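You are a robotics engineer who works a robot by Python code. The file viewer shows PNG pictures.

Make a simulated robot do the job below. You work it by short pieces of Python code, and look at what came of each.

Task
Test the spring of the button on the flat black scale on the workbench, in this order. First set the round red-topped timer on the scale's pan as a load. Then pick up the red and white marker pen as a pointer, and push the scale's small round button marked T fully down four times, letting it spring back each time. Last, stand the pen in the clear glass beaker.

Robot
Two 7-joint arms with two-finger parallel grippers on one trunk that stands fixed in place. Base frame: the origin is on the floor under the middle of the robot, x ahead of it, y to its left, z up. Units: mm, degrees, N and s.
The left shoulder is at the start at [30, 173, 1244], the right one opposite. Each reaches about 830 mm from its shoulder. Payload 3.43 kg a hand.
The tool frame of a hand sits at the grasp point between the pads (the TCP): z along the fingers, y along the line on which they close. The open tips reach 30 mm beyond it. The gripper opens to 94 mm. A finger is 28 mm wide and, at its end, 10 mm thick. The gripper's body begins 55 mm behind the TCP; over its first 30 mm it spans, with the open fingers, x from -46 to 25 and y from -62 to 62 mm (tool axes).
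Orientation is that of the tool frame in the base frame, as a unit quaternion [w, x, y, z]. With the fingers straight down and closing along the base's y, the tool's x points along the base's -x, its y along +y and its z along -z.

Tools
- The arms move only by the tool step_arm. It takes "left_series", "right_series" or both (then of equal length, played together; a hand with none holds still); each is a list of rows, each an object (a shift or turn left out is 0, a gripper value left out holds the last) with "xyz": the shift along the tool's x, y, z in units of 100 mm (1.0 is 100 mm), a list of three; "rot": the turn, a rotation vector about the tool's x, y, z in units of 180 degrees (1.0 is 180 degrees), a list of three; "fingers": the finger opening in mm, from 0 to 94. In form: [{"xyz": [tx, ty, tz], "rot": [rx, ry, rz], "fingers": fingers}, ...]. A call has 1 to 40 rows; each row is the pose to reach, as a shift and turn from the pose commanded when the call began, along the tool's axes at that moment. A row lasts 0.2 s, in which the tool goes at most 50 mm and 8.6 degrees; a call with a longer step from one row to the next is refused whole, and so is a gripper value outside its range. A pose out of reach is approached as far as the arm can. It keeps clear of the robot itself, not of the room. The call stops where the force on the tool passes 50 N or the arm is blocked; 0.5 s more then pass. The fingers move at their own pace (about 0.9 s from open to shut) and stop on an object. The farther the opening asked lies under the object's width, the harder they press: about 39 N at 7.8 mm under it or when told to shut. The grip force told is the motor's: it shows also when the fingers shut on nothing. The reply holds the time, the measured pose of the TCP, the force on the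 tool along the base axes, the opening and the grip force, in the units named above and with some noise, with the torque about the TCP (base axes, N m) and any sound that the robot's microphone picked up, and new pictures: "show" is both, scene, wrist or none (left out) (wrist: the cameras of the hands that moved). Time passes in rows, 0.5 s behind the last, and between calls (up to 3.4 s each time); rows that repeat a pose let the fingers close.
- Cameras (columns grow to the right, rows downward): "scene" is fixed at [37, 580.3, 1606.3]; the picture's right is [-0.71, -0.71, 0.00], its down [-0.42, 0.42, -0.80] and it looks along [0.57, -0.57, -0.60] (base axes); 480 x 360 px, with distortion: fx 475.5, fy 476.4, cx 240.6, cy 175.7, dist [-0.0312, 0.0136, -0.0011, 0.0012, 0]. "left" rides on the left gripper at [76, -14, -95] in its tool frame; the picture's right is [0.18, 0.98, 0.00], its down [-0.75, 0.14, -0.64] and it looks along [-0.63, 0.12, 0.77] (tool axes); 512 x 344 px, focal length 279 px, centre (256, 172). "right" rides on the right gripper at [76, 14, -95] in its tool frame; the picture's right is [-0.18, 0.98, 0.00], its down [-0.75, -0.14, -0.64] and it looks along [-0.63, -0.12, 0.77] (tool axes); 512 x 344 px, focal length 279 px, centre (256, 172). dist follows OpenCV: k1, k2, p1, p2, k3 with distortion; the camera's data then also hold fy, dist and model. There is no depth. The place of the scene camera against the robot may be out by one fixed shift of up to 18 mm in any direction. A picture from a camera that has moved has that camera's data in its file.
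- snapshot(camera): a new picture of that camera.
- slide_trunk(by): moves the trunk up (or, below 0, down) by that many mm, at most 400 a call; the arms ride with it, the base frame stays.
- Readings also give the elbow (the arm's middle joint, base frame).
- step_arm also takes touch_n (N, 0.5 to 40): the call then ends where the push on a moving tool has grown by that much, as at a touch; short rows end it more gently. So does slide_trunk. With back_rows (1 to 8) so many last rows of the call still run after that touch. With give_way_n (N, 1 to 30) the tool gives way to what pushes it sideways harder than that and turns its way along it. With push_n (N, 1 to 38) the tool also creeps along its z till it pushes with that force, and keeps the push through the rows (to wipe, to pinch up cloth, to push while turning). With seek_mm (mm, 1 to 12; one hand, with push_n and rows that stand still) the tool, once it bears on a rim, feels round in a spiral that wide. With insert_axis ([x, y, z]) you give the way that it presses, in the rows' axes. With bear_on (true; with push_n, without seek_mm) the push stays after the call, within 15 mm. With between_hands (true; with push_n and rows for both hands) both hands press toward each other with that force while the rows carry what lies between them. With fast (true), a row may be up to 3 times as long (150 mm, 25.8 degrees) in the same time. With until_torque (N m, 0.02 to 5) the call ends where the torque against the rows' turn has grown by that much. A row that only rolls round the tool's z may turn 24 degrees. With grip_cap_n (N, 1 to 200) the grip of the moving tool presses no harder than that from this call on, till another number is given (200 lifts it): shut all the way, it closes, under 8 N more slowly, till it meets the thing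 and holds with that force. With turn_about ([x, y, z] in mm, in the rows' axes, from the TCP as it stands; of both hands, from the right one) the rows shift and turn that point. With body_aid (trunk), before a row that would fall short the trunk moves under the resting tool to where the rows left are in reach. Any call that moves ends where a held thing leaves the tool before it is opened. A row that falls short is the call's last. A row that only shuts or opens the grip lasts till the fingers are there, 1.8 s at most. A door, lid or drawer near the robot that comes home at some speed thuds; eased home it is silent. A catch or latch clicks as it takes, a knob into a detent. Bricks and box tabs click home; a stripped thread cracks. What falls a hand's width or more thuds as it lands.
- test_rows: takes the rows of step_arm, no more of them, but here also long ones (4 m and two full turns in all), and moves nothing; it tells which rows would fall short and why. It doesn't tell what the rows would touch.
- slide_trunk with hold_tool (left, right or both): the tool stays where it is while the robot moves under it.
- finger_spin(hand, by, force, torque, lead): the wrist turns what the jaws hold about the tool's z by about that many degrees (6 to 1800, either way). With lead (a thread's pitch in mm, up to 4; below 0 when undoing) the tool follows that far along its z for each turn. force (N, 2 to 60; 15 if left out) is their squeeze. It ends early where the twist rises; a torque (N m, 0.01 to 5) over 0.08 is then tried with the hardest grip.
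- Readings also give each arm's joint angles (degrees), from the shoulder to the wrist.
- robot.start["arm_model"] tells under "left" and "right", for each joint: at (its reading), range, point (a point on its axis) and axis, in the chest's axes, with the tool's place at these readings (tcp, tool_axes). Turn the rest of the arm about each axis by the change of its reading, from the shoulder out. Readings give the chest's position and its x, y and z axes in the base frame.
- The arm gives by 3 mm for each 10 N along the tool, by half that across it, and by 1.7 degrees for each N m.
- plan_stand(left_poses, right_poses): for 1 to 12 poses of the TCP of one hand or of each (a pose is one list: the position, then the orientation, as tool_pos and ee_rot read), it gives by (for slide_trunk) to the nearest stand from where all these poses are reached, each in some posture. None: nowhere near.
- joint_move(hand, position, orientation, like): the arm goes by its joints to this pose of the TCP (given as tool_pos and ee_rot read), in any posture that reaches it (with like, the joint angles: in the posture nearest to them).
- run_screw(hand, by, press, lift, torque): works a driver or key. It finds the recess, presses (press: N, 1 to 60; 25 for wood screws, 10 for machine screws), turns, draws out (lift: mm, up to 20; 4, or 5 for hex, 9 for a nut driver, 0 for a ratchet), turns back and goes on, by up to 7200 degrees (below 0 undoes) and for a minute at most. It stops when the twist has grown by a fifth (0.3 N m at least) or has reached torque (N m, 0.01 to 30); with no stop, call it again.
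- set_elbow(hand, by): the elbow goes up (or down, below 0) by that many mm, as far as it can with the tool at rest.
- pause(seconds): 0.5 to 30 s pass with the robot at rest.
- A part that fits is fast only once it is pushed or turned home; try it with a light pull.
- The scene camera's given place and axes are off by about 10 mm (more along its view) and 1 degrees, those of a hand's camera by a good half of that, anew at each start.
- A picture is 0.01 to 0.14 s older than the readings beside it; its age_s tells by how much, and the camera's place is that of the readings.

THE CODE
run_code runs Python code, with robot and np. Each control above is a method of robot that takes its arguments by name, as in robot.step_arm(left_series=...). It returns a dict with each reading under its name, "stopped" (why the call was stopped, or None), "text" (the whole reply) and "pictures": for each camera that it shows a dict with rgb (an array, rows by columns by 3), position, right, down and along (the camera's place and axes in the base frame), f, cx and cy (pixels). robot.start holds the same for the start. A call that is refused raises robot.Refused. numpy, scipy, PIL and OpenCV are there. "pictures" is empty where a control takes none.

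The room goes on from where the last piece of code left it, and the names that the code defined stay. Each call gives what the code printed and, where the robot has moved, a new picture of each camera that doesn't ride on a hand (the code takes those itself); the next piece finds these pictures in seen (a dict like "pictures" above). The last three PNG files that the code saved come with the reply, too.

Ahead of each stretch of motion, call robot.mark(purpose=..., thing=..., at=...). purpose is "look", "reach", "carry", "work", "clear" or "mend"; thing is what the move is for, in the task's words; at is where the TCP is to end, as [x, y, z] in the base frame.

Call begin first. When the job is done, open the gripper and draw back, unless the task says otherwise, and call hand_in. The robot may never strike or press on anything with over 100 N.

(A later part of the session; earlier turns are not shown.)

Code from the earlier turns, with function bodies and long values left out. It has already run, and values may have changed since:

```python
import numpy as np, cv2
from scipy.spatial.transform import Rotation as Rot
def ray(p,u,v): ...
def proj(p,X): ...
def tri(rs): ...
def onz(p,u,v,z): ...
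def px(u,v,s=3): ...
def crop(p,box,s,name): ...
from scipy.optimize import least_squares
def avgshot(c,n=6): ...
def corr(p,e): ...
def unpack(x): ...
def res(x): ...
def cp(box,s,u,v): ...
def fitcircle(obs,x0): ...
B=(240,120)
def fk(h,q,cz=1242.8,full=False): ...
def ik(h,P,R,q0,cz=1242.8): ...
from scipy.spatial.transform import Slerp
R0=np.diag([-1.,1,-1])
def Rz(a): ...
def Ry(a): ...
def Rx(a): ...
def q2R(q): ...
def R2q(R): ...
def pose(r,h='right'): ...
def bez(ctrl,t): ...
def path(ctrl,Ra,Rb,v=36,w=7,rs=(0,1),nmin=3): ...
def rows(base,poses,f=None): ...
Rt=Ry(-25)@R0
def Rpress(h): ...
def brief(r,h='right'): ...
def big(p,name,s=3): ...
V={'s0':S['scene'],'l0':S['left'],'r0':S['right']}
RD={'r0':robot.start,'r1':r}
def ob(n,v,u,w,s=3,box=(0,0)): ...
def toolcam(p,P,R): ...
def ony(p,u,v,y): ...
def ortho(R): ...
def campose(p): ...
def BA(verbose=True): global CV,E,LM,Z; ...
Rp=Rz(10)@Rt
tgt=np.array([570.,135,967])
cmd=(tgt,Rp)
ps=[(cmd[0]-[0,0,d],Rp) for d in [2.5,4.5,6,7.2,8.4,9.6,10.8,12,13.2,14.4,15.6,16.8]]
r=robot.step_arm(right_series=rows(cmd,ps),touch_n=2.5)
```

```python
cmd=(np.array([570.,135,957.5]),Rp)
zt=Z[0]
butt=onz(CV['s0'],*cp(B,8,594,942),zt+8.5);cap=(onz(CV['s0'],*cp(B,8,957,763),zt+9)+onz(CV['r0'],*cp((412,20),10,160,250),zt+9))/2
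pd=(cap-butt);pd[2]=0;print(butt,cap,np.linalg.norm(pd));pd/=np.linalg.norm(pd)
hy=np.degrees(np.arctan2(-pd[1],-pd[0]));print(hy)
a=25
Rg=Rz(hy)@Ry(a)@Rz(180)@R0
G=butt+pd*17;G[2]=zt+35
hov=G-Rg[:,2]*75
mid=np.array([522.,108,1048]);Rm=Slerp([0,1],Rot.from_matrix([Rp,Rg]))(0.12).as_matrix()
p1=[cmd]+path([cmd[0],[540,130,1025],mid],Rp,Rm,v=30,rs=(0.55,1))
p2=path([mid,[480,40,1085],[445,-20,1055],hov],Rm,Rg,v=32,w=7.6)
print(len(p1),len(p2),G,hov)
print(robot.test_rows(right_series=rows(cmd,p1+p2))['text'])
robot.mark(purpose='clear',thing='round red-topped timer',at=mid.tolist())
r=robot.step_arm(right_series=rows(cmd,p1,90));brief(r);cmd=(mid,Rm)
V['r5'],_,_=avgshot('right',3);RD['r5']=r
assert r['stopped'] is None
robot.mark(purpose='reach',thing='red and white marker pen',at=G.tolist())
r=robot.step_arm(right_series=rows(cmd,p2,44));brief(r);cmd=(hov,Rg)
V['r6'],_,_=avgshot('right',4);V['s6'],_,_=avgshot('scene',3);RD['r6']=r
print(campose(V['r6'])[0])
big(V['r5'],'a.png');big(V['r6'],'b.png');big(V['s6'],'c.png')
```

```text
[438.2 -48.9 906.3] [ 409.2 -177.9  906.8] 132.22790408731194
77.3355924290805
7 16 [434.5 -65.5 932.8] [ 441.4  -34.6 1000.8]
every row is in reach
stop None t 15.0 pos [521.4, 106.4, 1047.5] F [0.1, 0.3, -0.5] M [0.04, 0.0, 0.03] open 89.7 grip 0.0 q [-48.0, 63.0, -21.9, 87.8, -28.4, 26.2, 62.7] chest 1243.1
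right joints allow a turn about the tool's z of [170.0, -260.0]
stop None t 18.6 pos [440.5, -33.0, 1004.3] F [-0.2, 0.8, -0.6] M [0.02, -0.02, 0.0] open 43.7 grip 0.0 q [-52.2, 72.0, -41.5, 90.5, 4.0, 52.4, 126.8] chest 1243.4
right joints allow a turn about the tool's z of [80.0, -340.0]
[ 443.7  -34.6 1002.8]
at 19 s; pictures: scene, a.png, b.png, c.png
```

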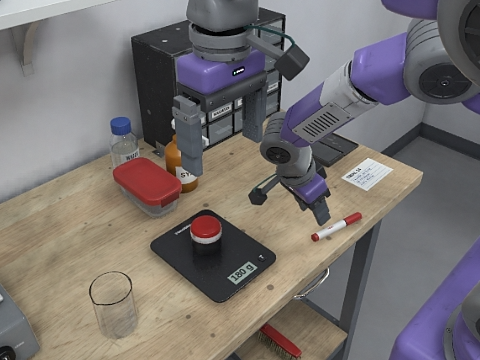

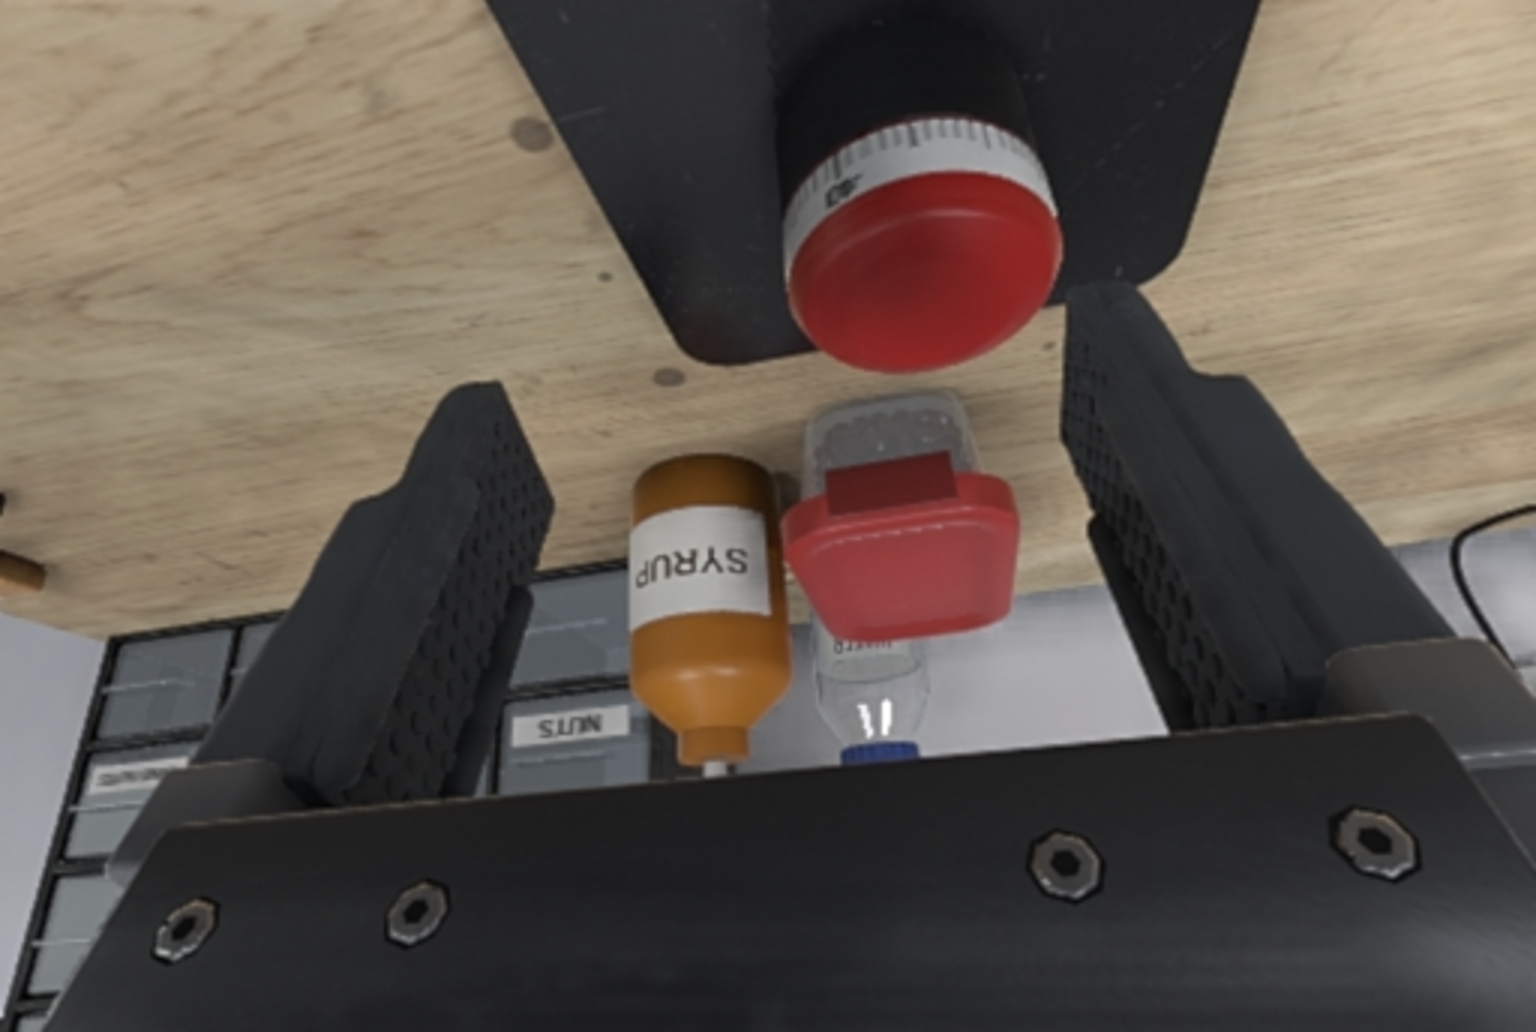

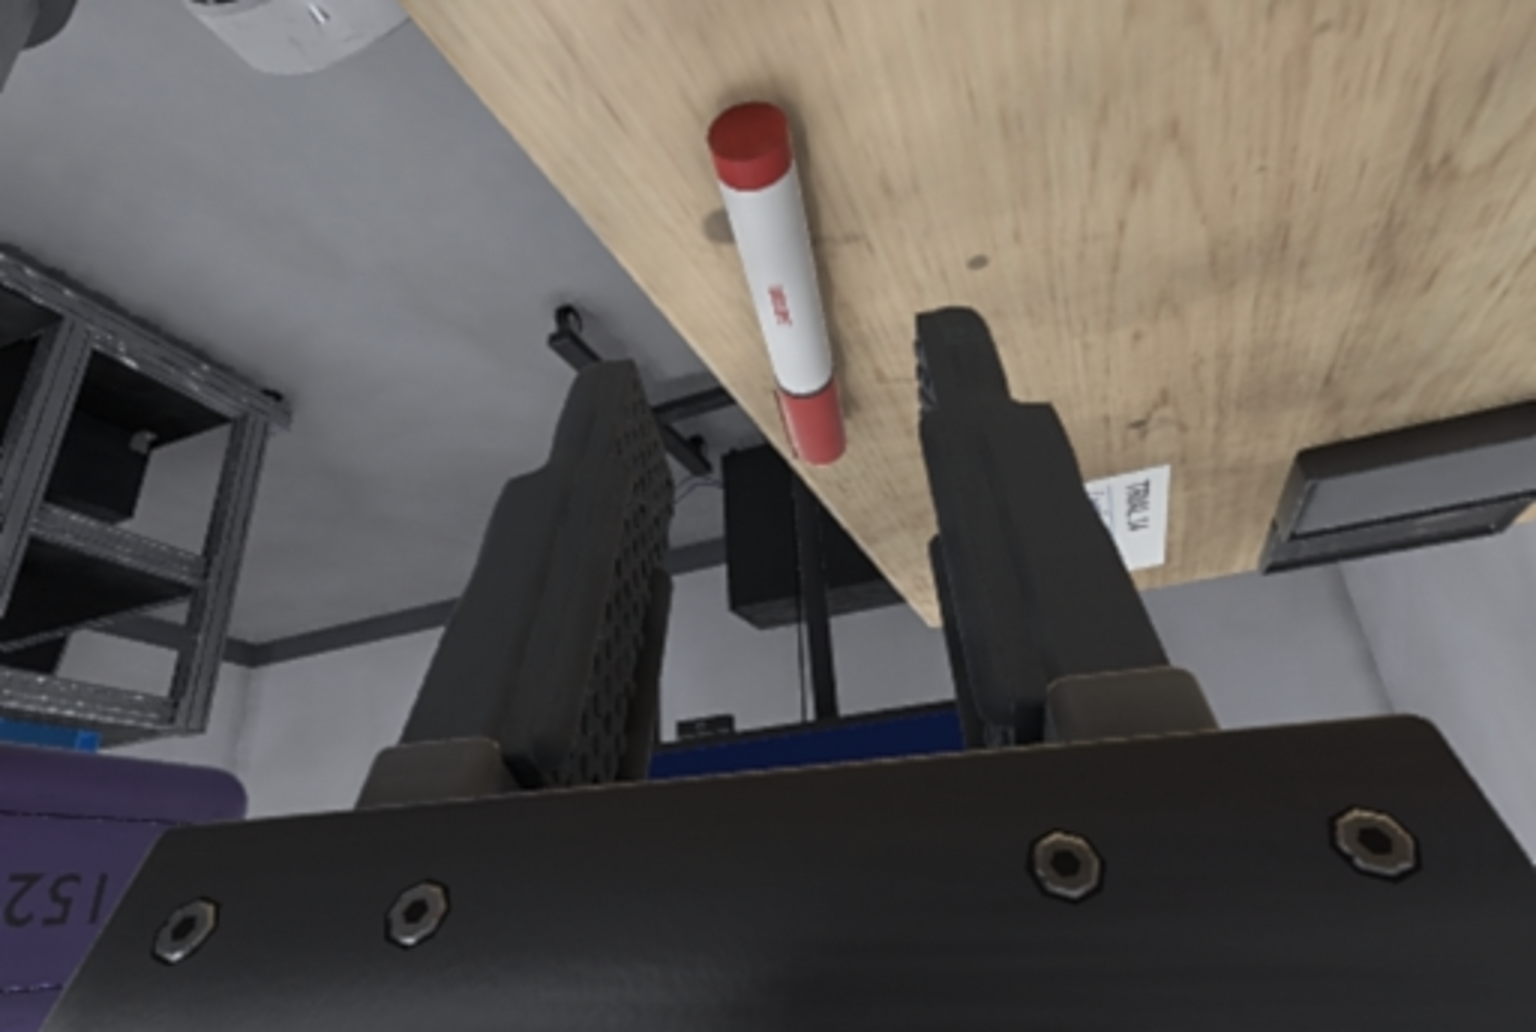

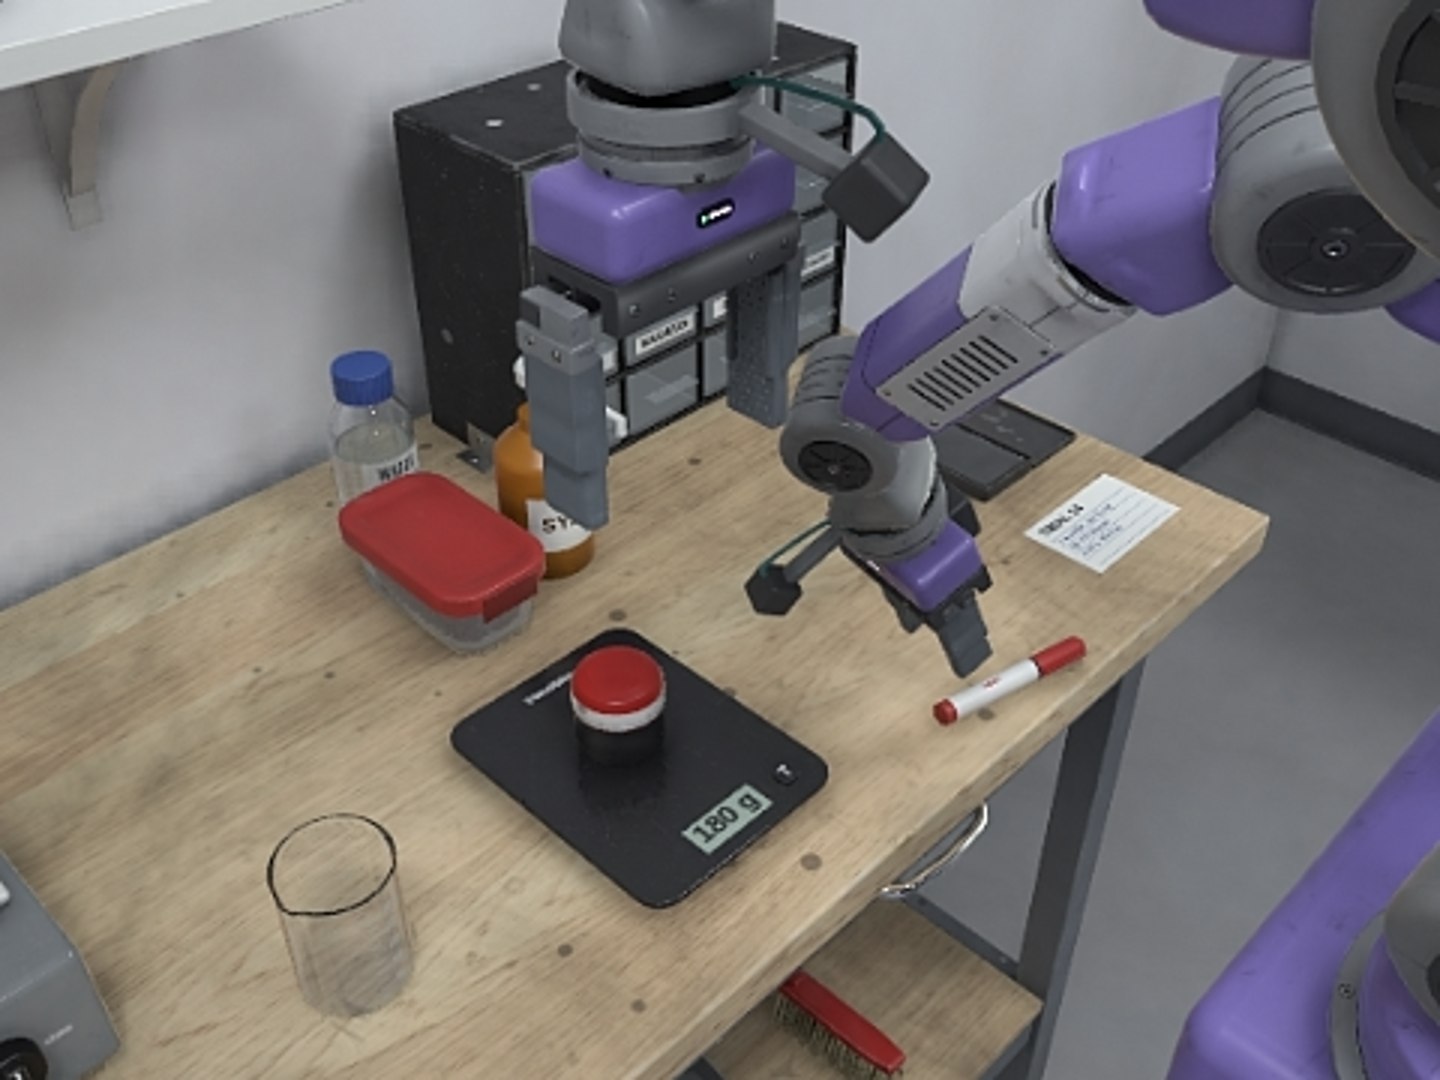

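```python
ob('k4','r5',530,133);ob('k4','l0',70,454,6,(115,5));ob('k13','r5',604,276);ob('k13','r3',329,374);ob('k13','r4',212,271,2);ob('k13','l0',79,624,6,(115,5));ob('k13','s0',682,178,8,(140,195))
ob('k12','r5',668,377);ob('k12','s0',527,80,8,(140,195));ob('k10','r5',1049,345);ob('k5','r3',52,640);ob('k5','r4',30,441,2)
ob('k6','r6',977,262);ob('c1','r6',1170,465);ob('c2','r6',1164,564)
ob('butt','r6',749,131);ob('butt','s0',594,942,8,B)
ob('lab','r6',780,305);ob('lab','s0',724,860,8,B);ob('lab','r0',838,285,10,(412,20))
BA()
for v in ['r0','r1','r2','r3','r4','r5','r6']:
    P,R=campose(V[v]);P2,R2=pose(RD[v]);P3,R3=fk('right',RD[v]['right_joint angles'],RD[v]['chest position'][2])
    print(v,P,P2-P,P3-P,np.degrees(Rot.from_matrix(R2@R.T).as_rotvec()))
print(np.degrees(Rot.from_matrix(campose(V['r6'])[1]@Rg.T).as_rotvec()))
crop(V['r6'],(220,25,310,165),9,'a.png')
```

```text
cost 29.031175582499863 {'scene': array([-7.7, -0.9, -8.3,  0.4,  0.8,  0.1]), 'left': array([-1.4, -3.4, -0.4, -0.4,  0.3,  0.1]), 'right': array([-0.9, -3.4,  5.1, -0.4, -0.6, -0.7])} Z [897.6 914.9] [0.9 2.1] [ 13.5  28.7  23.8 -63.5  21.4  39. ]
T [472.   79.7 917.3] {'s0': 0.0, 'l0': 0.0}
k1 [421.  112.9 897.6] {'s0': 1.1, 'l0': 0.6}
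k2 [479.  268.1 897.6] {'s0': 0.0, 'l0': 0.0}
k3 [419.1 263.6 897.6] {'s0': 0.2, 'l0': 0.1}
k6 [ 473.6 -119.8  897.6] {'s0': 0.0, 'r0': 0.1, 'r6': 0.1}
k7 [418.  -77.4 897.5] {'s0': 0.3, 'r0': 0.3}
c1 [ 525.2 -277.4  897.7] {'s0': 0.5, 'r0': 0.3, 'r6': 0.3}
c2 [ 525.3 -403.9  897.6] {'s0': 0.3, 'r0': 0.1, 'r6': 0.2}
c3 [ 449.3 -403.6  897.6] {'s0': 0.2, 'r0': 0.1}
c4 [ 449.7 -277.6  897.6] {'s0': 0.3, 'r0': 0.1}
d1 [484.4 165.5 914.9] {'s0': 0.7, 'l0': 0.5}
d2 [484.9 104.3 914.8] {'s0': 0.7, 'l0': 0.4}
d3 [459.6 104.5 914.8] {'s0': 0.5, 'l0': 0.3}
d4 [458.3 165.4 914.9] {'s0': 0.6, 'l0': 0.3}
k8 [788.7 231.  897.6] {'s0': 0.2, 'l0': 0.3}
k9 [831.9 266.  897.6] {'s0': 0.0, 'l0': 0.0}
k10 [715.9 186.  897.6] {'s0': 0.1, 'l0': 0.2, 'r5': 0.1}
stamp [ 738.  -381.2  956.8] {'s0': 0.5, 'r0': 0.4, 'r1': 0.3}
k5 [ 798.4 -160.4  897.5] {'s0': 0.2, 'r1': 0.2, 'r3': 0.3, 'r4': 0.2}
pad [ 681.9 -289.5  912.5] {'r1': 0.2, 'r0': 0.8, 's0': 0.2}
k11 [ 784.2 -268.9  897.5] {'r1': 0.2, 'r0': 0.7}
k12 [689.   33.6 897.6] {'s0': 0.2, 'r5': 0.1}
w1 [ 858.6 -147.1 1003.8] {'s0': 0.1, 'r1': 0.0}
w2 [ 859.3 -147.6  987.1] {'s0': 0.0, 'r1': 0.0}
w3 [ 859.1 -218.1 1003.8] {'s0': 0.1, 'r1': 0.1}
w4 [ 858.6 -217.5  988.5] {'s0': 0.2, 'r1': 0.1}
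w5 [ 858.8 -243.9 1004. ] {'s0': 0.1, 'r1': 0.0}
w6 [ 858.2 -243.7  986.9] {'s0': 0.1, 'r1': 0.0}
k4 [566.3  36.4 897.6] {'r5': 0.1, 'l0': 0.2}
k13 [625.8  33.2 897.5] {'r5': 0.4, 'r3': 0.2, 'r4': 0.3, 'l0': 0.2, 's0': 0.4}
butt [437.5 -48.8 905.7] {'r6': 0.0, 's0': 0.2}
lab [426.5 -91.4 915.3] {'r6': 0.1, 's0': 0.3, 'r0': 0.1}
r0 [ 326.8 -398.3 1230.6] [-1.  -0.2  1. ] [-1.  -0.5  0.6] [-0.  0. -0.]
r1 [ 646.4 -198.2 1050.8] [-2.5  0.2  1.9] [-2.5  0.2  0.2] [-0.1  0.1  0. ]
r2 [ 698.2 -200.3  940.2] [-0.7 -1.2  1.7] [-0.8 -0.   0.6] [-0.1  0.1 -0. ]
r3 [571.5 133.9 966.9] [-0.8 -0.6  0.9] [-1.2 -0.5  0.9] [-0.1 -0.  -0.1]
r4 [571.1 135.2 957.5] [-2.1 -0.3  2.7] [-1.1 -0.8  1.8] [0. 0. 0.]
r5 [ 523.3  107.3 1047.7] [-1.9 -0.9 -0.2] [-1.7  0.4  0.5] [0.1 0.1 0.2]
r6 [ 443.7  -34.6 1002.8] [-3.2  1.6  1.5] [-2.8  1.4  0.8] [ 0.  -0.1  0. ]
[-0.1 -0.1  0. ]
at 19 s; pictures: a.png
```

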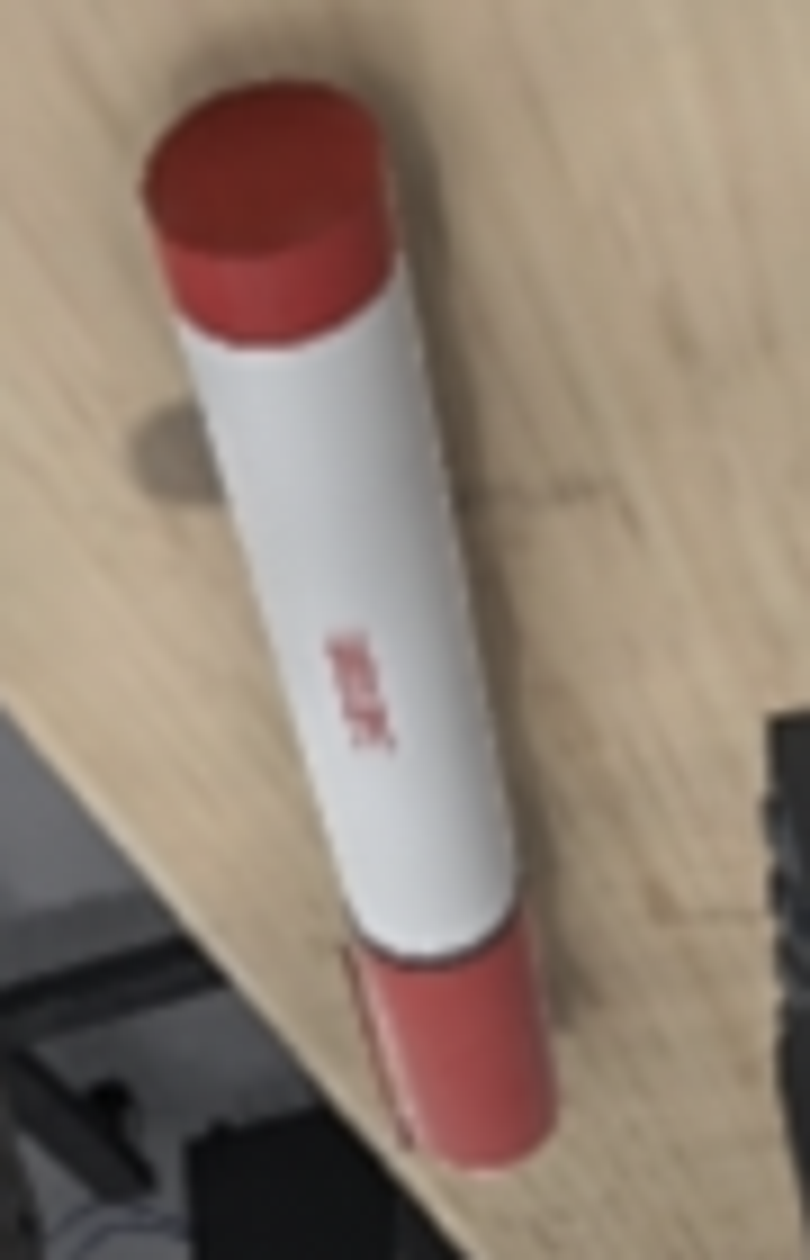

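```python
bx=(220,25)
edge=[cp(bx,9,*q) for q in [(182,340),(240,545),(300,750),(347,900),(405,270),(445,470),(480,670),(518,880)]]
def rr(x):
    A=np.array([x[0],-50,Z[0]+x[2]]);Bq=np.array([x[1],-170,Z[0]+x[2]+.5]);u=(Bq-A)/np.linalg.norm(Bq-A);out=[]
    for q in edge:
        o,d=ray(CV['r6'],*q);n=np.cross(u,d);out.append(abs((o-A)@n)/np.linalg.norm(n)-x[2])
    return out
s=least_squares(rr,[437,410,9]);print(s.x,s.fun)
pd=np.array([s.x[1]-s.x[0],-120,0]);pd/=np.linalg.norm(pd);hy=np.degrees(np.arctan2(-pd[1],-pd[0]));print(hy)
zt=Z[0]
butt=np.array([s.x[0],-50,zt+s.x[2]])-pd*1.5
cap=(onz(CV['s0'],*cp(B,8,957,763),zt+9.5)+onz(CV['r0'],*cp((412,20),10,160,250),zt+9.5))/2
print(butt,cap,(cap-butt)@pd)
assert abs(hy-77.3)<2
off=campose(V['r6'])[0]-cmd[0];print(off)
cmd=(cmd[0]+np.array([1.5,0,1.6]),cmd[1])
Rg2=Rz(hy)@Ry(a)@Rz(180)@R0
G=butt+pd*14.5;G[2]=zt+34.3
robot.mark(purpose='reach',thing='red and white marker pen',at=G.tolist())
ps=path([cmd[0],G],cmd[1],Rg2,v=16)
r=robot.step_arm(right_series=rows(cmd,ps,38));brief(r);cmd=(G,Rg2)
V['r7'],_,_=avgshot('right',4);V['s7'],_,_=avgshot('scene',3);RD['r7']=r
print(G,campose(V['r7'])[0])
big(V['r7'],'a.png');crop(V['s7'],(270,170,380,260),9,'b.png')
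```

```text
[436.7 409.9   8.6] [-0.1  0.1  0.1 -0.1 -0.1  0.1  0.  -0. ]
77.40058575680618
[437.1 -48.5 906.1] [ 408.1 -178.2  907.1] 132.86600373281212
[ 2.3 -0.1  2. ]
stop None t 20.3 pos [432.1, -63.0, 933.4] F [-0.9, -0.3, 0.6] M [0.0, 0.02, 0.0] open 37.5 grip 0.1 q [-47.4, 78.7, -39.9, 92.7, 5.3, 42.3, 126.1] chest 1243.4
right joints allow a turn about the tool's z of [80.0, -350.0]
[433.9 -62.7 931.9] [433.9 -62.7 932.6]
at 20 s; pictures: scene, a.png, b.png
```

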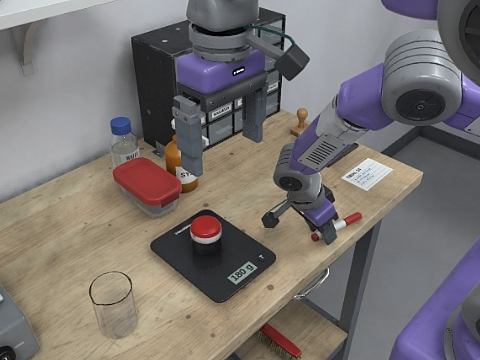

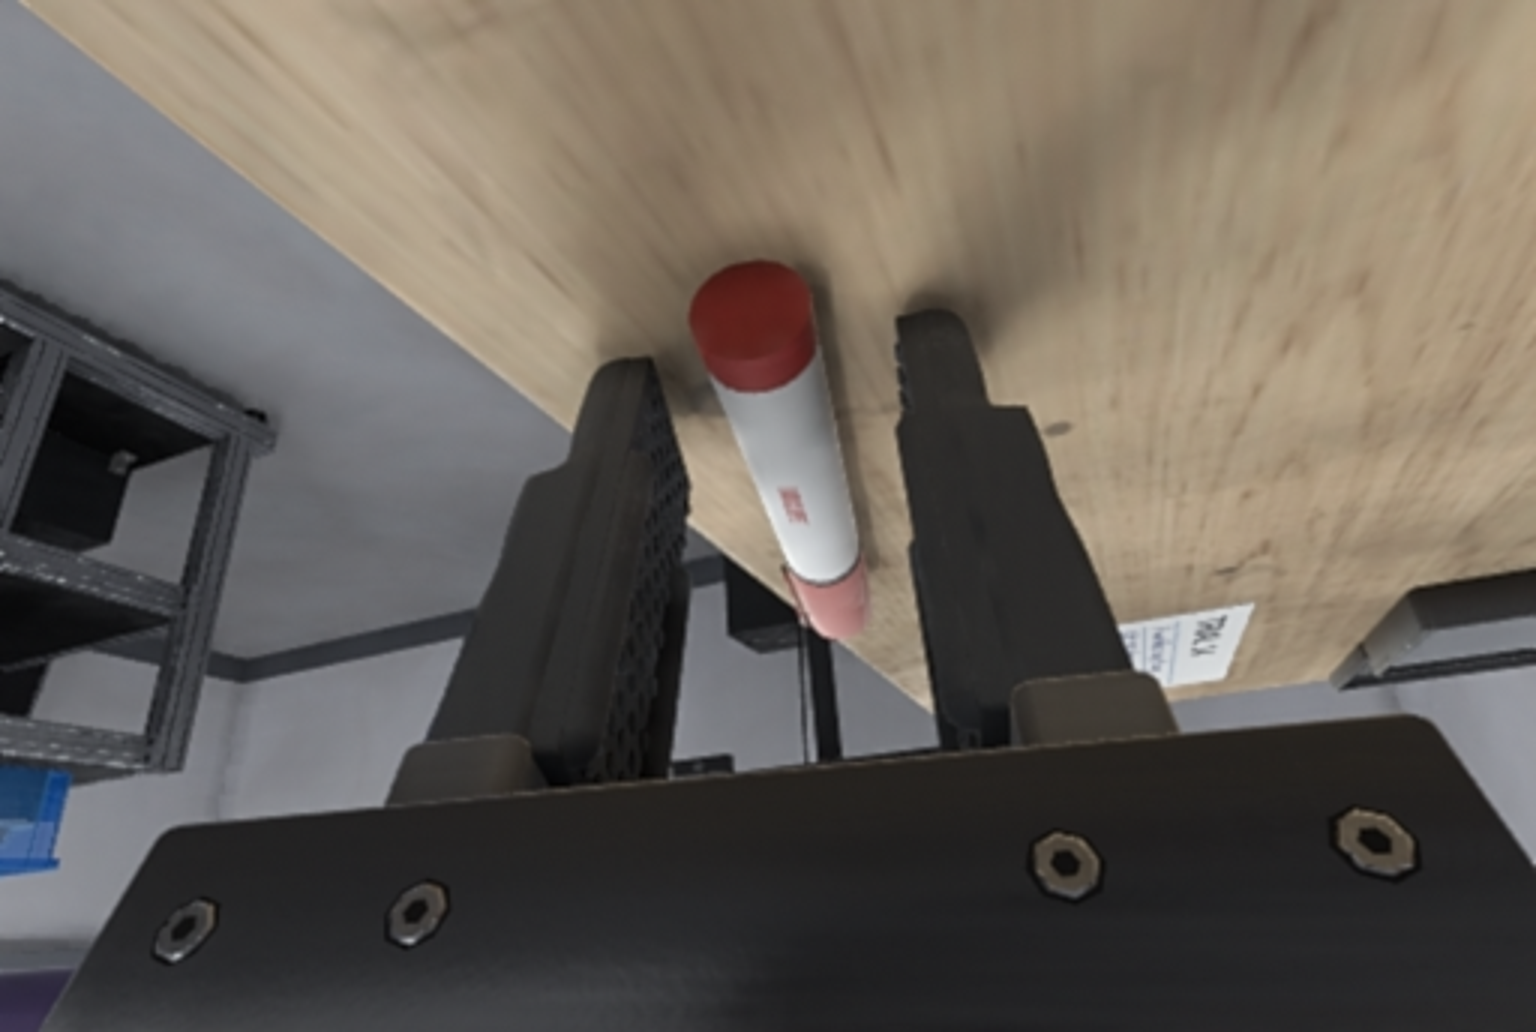

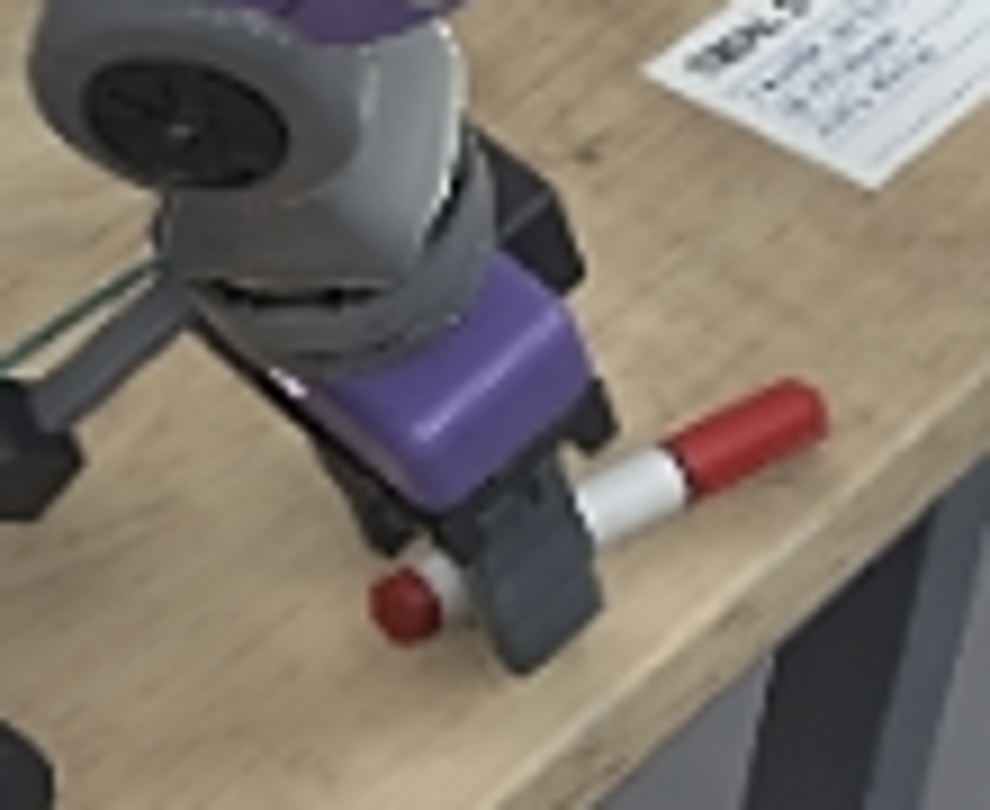

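```python
ob('butt','r7',751,310);ob('lab','r7',793,505);ob('k6','r7',1057,428);ob('c1','r7',1255,602);ob('c2','r7',1224,678)
BA(False);print(LM['butt'],LM['lab'],LM['T'])
P7,R7=campose(V['r7']);print('corner z',(P7+R7@[13.5,0,29])[2])
G2=G-[0,0,1.0]
r=robot.step_arm(right_series=rows(cmd,[(G2,Rg2),(G2,Rg2)],0),grip_cap_n=40);brief(r);cmd=(G2,Rg2)
V['r8'],_,_=avgshot('right',4);V['s8'],_,_=avgshot('scene',3);RD['r8']=r
print(campose(V['r8'])[0])
big(V['r8'],'a.png');crop(V['s8'],(270,170,380,260),9,'b.png')
```

```text
cost 30.967652050753816 {'scene': array([-7.6, -0.9, -8.2,  0.4,  0.8,  0.1]), 'left': array([-1.4, -3.4, -0.4, -0.4,  0.3,  0.1]), 'right': array([-0.9, -3.5,  5. , -0.5, -0.6, -0.7])} Z [897.8 915.1] [0.8 2.1] [ 13.6  28.7  23.8 -63.5  21.4  39. ]
k1 [420.9 113.  897.8] {'s0': 1.1, 'l0': 0.6}
[437.2 -47.8 906.9] [426.1 -91.2 915.6] [471.9  79.8 917.5]
corner z 900.631379594762
stop None t 21.5 pos [431.6, -62.5, 933.3] F [-1.4, 0.7, 2.5] M [0.0, 0.06, -0.02] open 15.5 grip 38.9 q [-47.4, 78.6, -39.8, 92.6, 5.3, 42.4, 126.0] chest 1243.4
right joints allow a turn about the tool's z of [80.0, -350.0]
[433.5 -62.2 932.6]
at 22 s; pictures: scene, a.png, b.png
```

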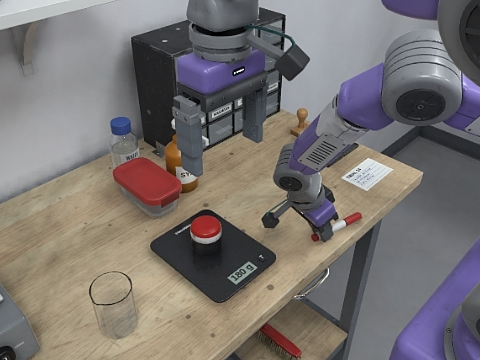

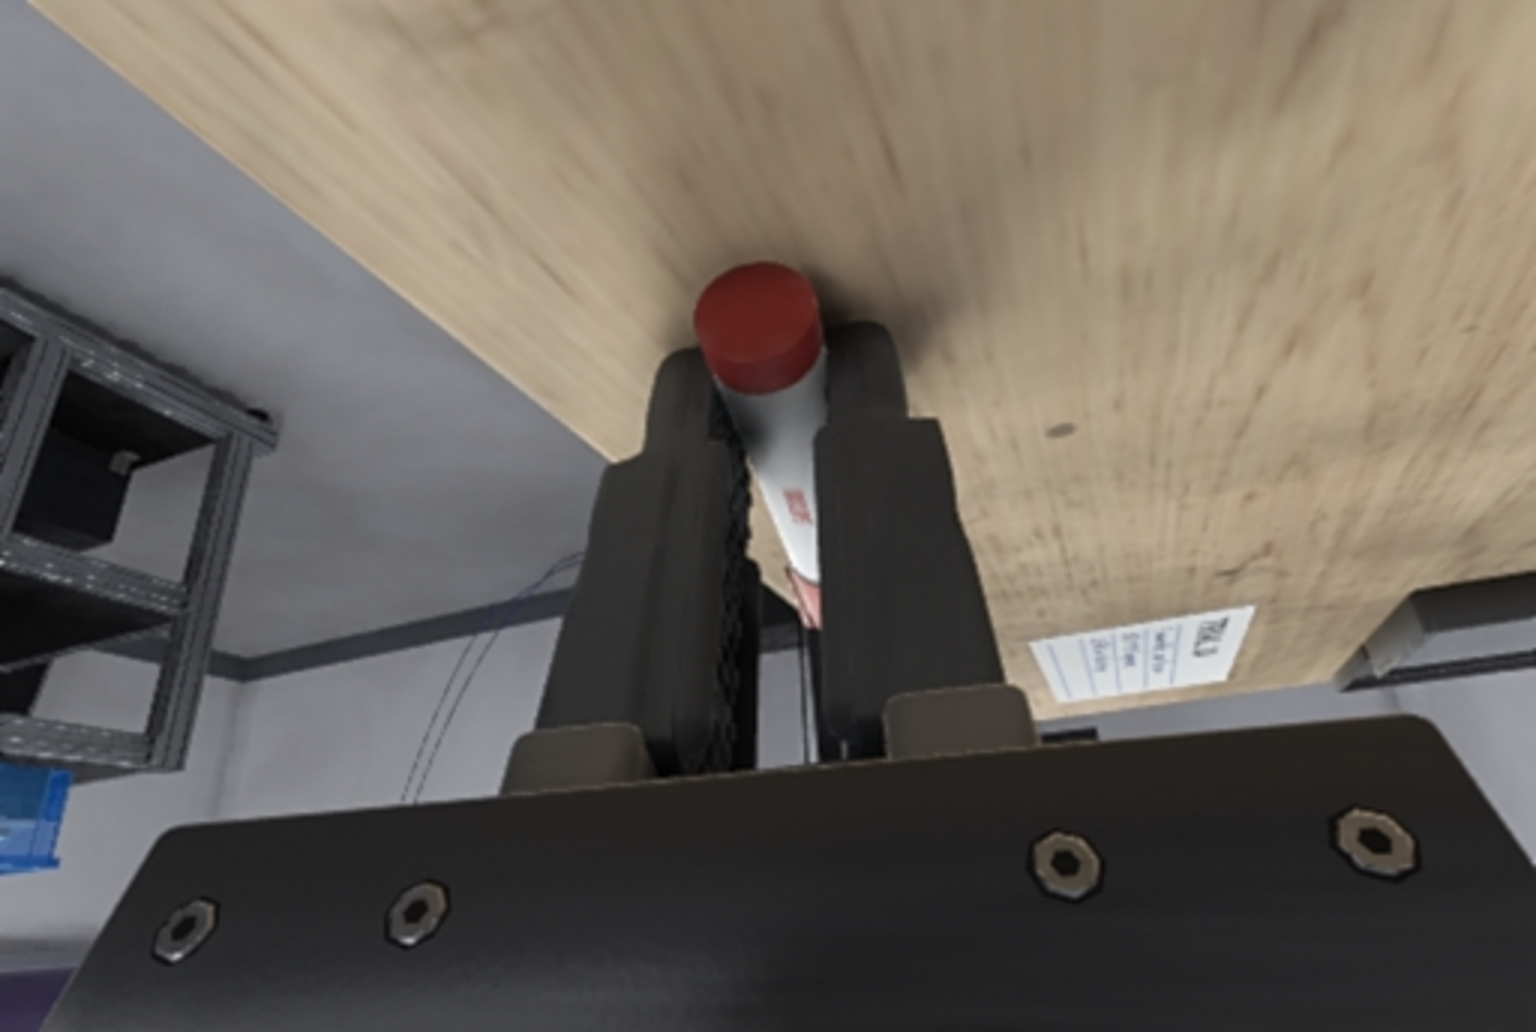

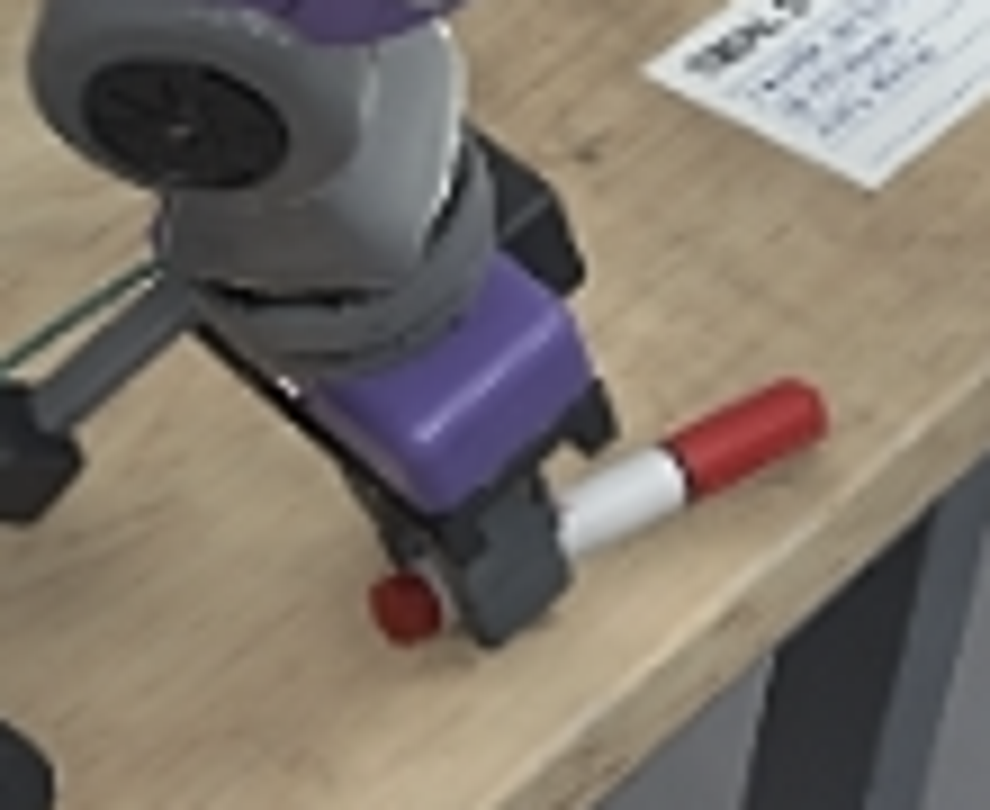

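```python
P8,R8=campose(V['r8'])
tipT=R8.T@(cap-P8);buttT=R8.T@(LM['butt']-P8);print(tipT,buttT)
tipT[1]=0;buttT[1]=0
axT=(tipT-buttT)/np.linalg.norm(tipT-buttT);print(np.degrees(np.arctan2(axT[2],-axT[0])))
Rq=Rpress(70)
Tb=LM['T'].copy()
H=Tb+[0,0,22]-Rq@tipT;print(H,Rq@axT*100)
ps=path([cmd[0],[434,-62,1050],[452,20,1110],H],cmd[1],Rq,v=30,w=7,rs=(0.12,0.93))
q=np.array(r['right_joint angles'])
for p,R in ps:
    q,e=ik('right',p,R,q);print(p,p+R@tipT,q)
print(robot.test_rows(right_series=rows(cmd,ps))['text'])
```

```text
[-96.9   0.3  73.1] [24.3  0.5 17. ]
24.850183487190964
[ 463.2   56.  1058.3] [  -0.1   -0.2 -100. ]
[434.  -62.5 939.7] [ 408.  -178.4  914.4] [-47.6  77.8 -40.1  92.5   5.1  43.3 125.8]
[434.3 -60.9 959.4] [ 408.4 -176.6  933.3] [-48.7  75.1 -40.7  93.7   4.7  44.7 125.3]
[435.  -57.6 979.2] [ 409.3 -169.4  939.6] [-47.7  68.4 -39.3  98.4   6.   40.5 122.4]
[435.8 -53.8 993.8] [ 410.8 -160.3  941.2] [-45.6  62.4 -37.1 102.2   7.5  36.3 119.3]
[ 436.8  -49.7 1006.2] [ 412.9 -149.5  941.2] [-42.6  56.9 -34.2 105.6   9.2  32.3 116. ]
[ 437.8  -45.2 1017.2] [ 415.5 -136.9  940.8] [-38.6  51.8 -30.3 108.5  11.1  28.5 112.2]
[ 438.9  -40.2 1027.3] [ 418.7 -122.5  940.4] [-33.3  47.2 -25.2 111.1  13.5  24.8 107.9]
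[ 440.2  -34.6 1036.7] [ 422.4 -106.6  940.6] [-26.5  43.4 -18.5 113.4  16.3  21.3 102.9]
[ 441.6  -28.4 1045.5] [426.6 -89.1 941.4] [-18.   40.5 -10.1 115.4  19.5  18.   97.3]
[ 443.3  -21.4 1053.8] [431.3 -70.  943.1] [ -7.7  38.9   0.2 117.1  22.8  14.8  91.3]
[ 445.1  -13.5 1061.4] [436.6 -49.3 945.7] [  3.9  39.2  12.  118.5  25.4  11.6  85.5]
[ 447.3   -4.3 1068.2] [442.4 -26.9 949. ] [ 15.5  41.7  24.2 119.5  26.4   8.3  80.7]
[ 450.     6.7 1073.7] [448.8  -2.5 952.7] [ 25.7  46.5  35.2 120.1  25.7   5.   77.1]
[ 453.3   20.  1076.8] [456.1  24.3 955.5] [ 33.5  53.4  43.8 120.2  23.6   1.8  74.3]
[ 457.6   36.5 1074.4] [464.5  54.4 954.5] [ 38.8  62.4  50.  119.3  20.3  -1.1  71.4]
[ 461.6   50.5 1065. ] [470.2  74.3 946.2] [ 39.9  68.4  51.7 117.6  18.2  -2.7  69.6]
[ 463.2   56.  1058.3] [471.9  79.8 939.5] [ 39.2  69.9  51.2 116.7  17.8  -3.3  69.3]
every row is in reach
at 22 s; pictures: scene
```

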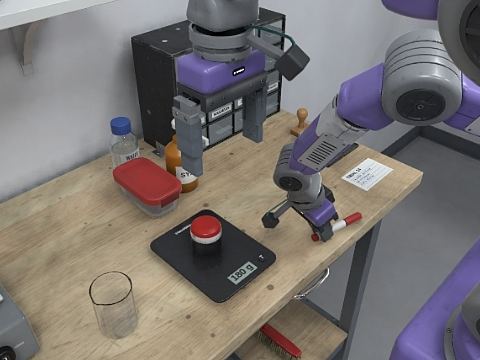

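```python
H=Tb+[0,0,18]-Rq@tipT
ps=path([cmd[0],[434,-62,1055],[456,32,1118],H],cmd[1],Rq,v=28,w=6,rs=(0.12,0.9))
robot.mark(purpose='carry',thing='red and white marker pen',at=H.tolist())
r=robot.step_arm(right_series=rows(cmd,ps));brief(r);cmd=(H,Rq)
V['r9'],_,_=avgshot('right',4);V['s9'],_,_=avgshot('scene',6);V['l9'],_,_=avgshot('left',6);RD['r9']=r
P9,R9=campose(V['r9']);print(H,P9,P9+R9@tipT,np.degrees(Rot.from_matrix(R9@Rq.T).as_rotvec()),r['right_elbow'])
big(V['r9'],'a.png');crop(V['s9'],(225,185,305,285),10,'b.png');crop(V['l9'],(85,5,185,75),12,'c.png')
```

```text
stop None t 25.8 pos [462.2, 58.3, 1056.9] F [-0.7, 0.4, 0.2] M [-0.02, 0.02, -0.01] open 15.5 grip 38.8 q [39.6, 71.0, 51.8, 116.9, 25.6, -4.1, 60.7] chest 1243.4
right joints allow a turn about the tool's z of [190.0, -360.0]
[ 463.2   56.  1054.3] [ 464.1   56.9 1056.5] [472.6  80.7 937.7] [ 0.  0. -0.] [286.5, -369.8, 1262.6]
at 26 s; pictures: scene, a.png, b.png, c.png
```

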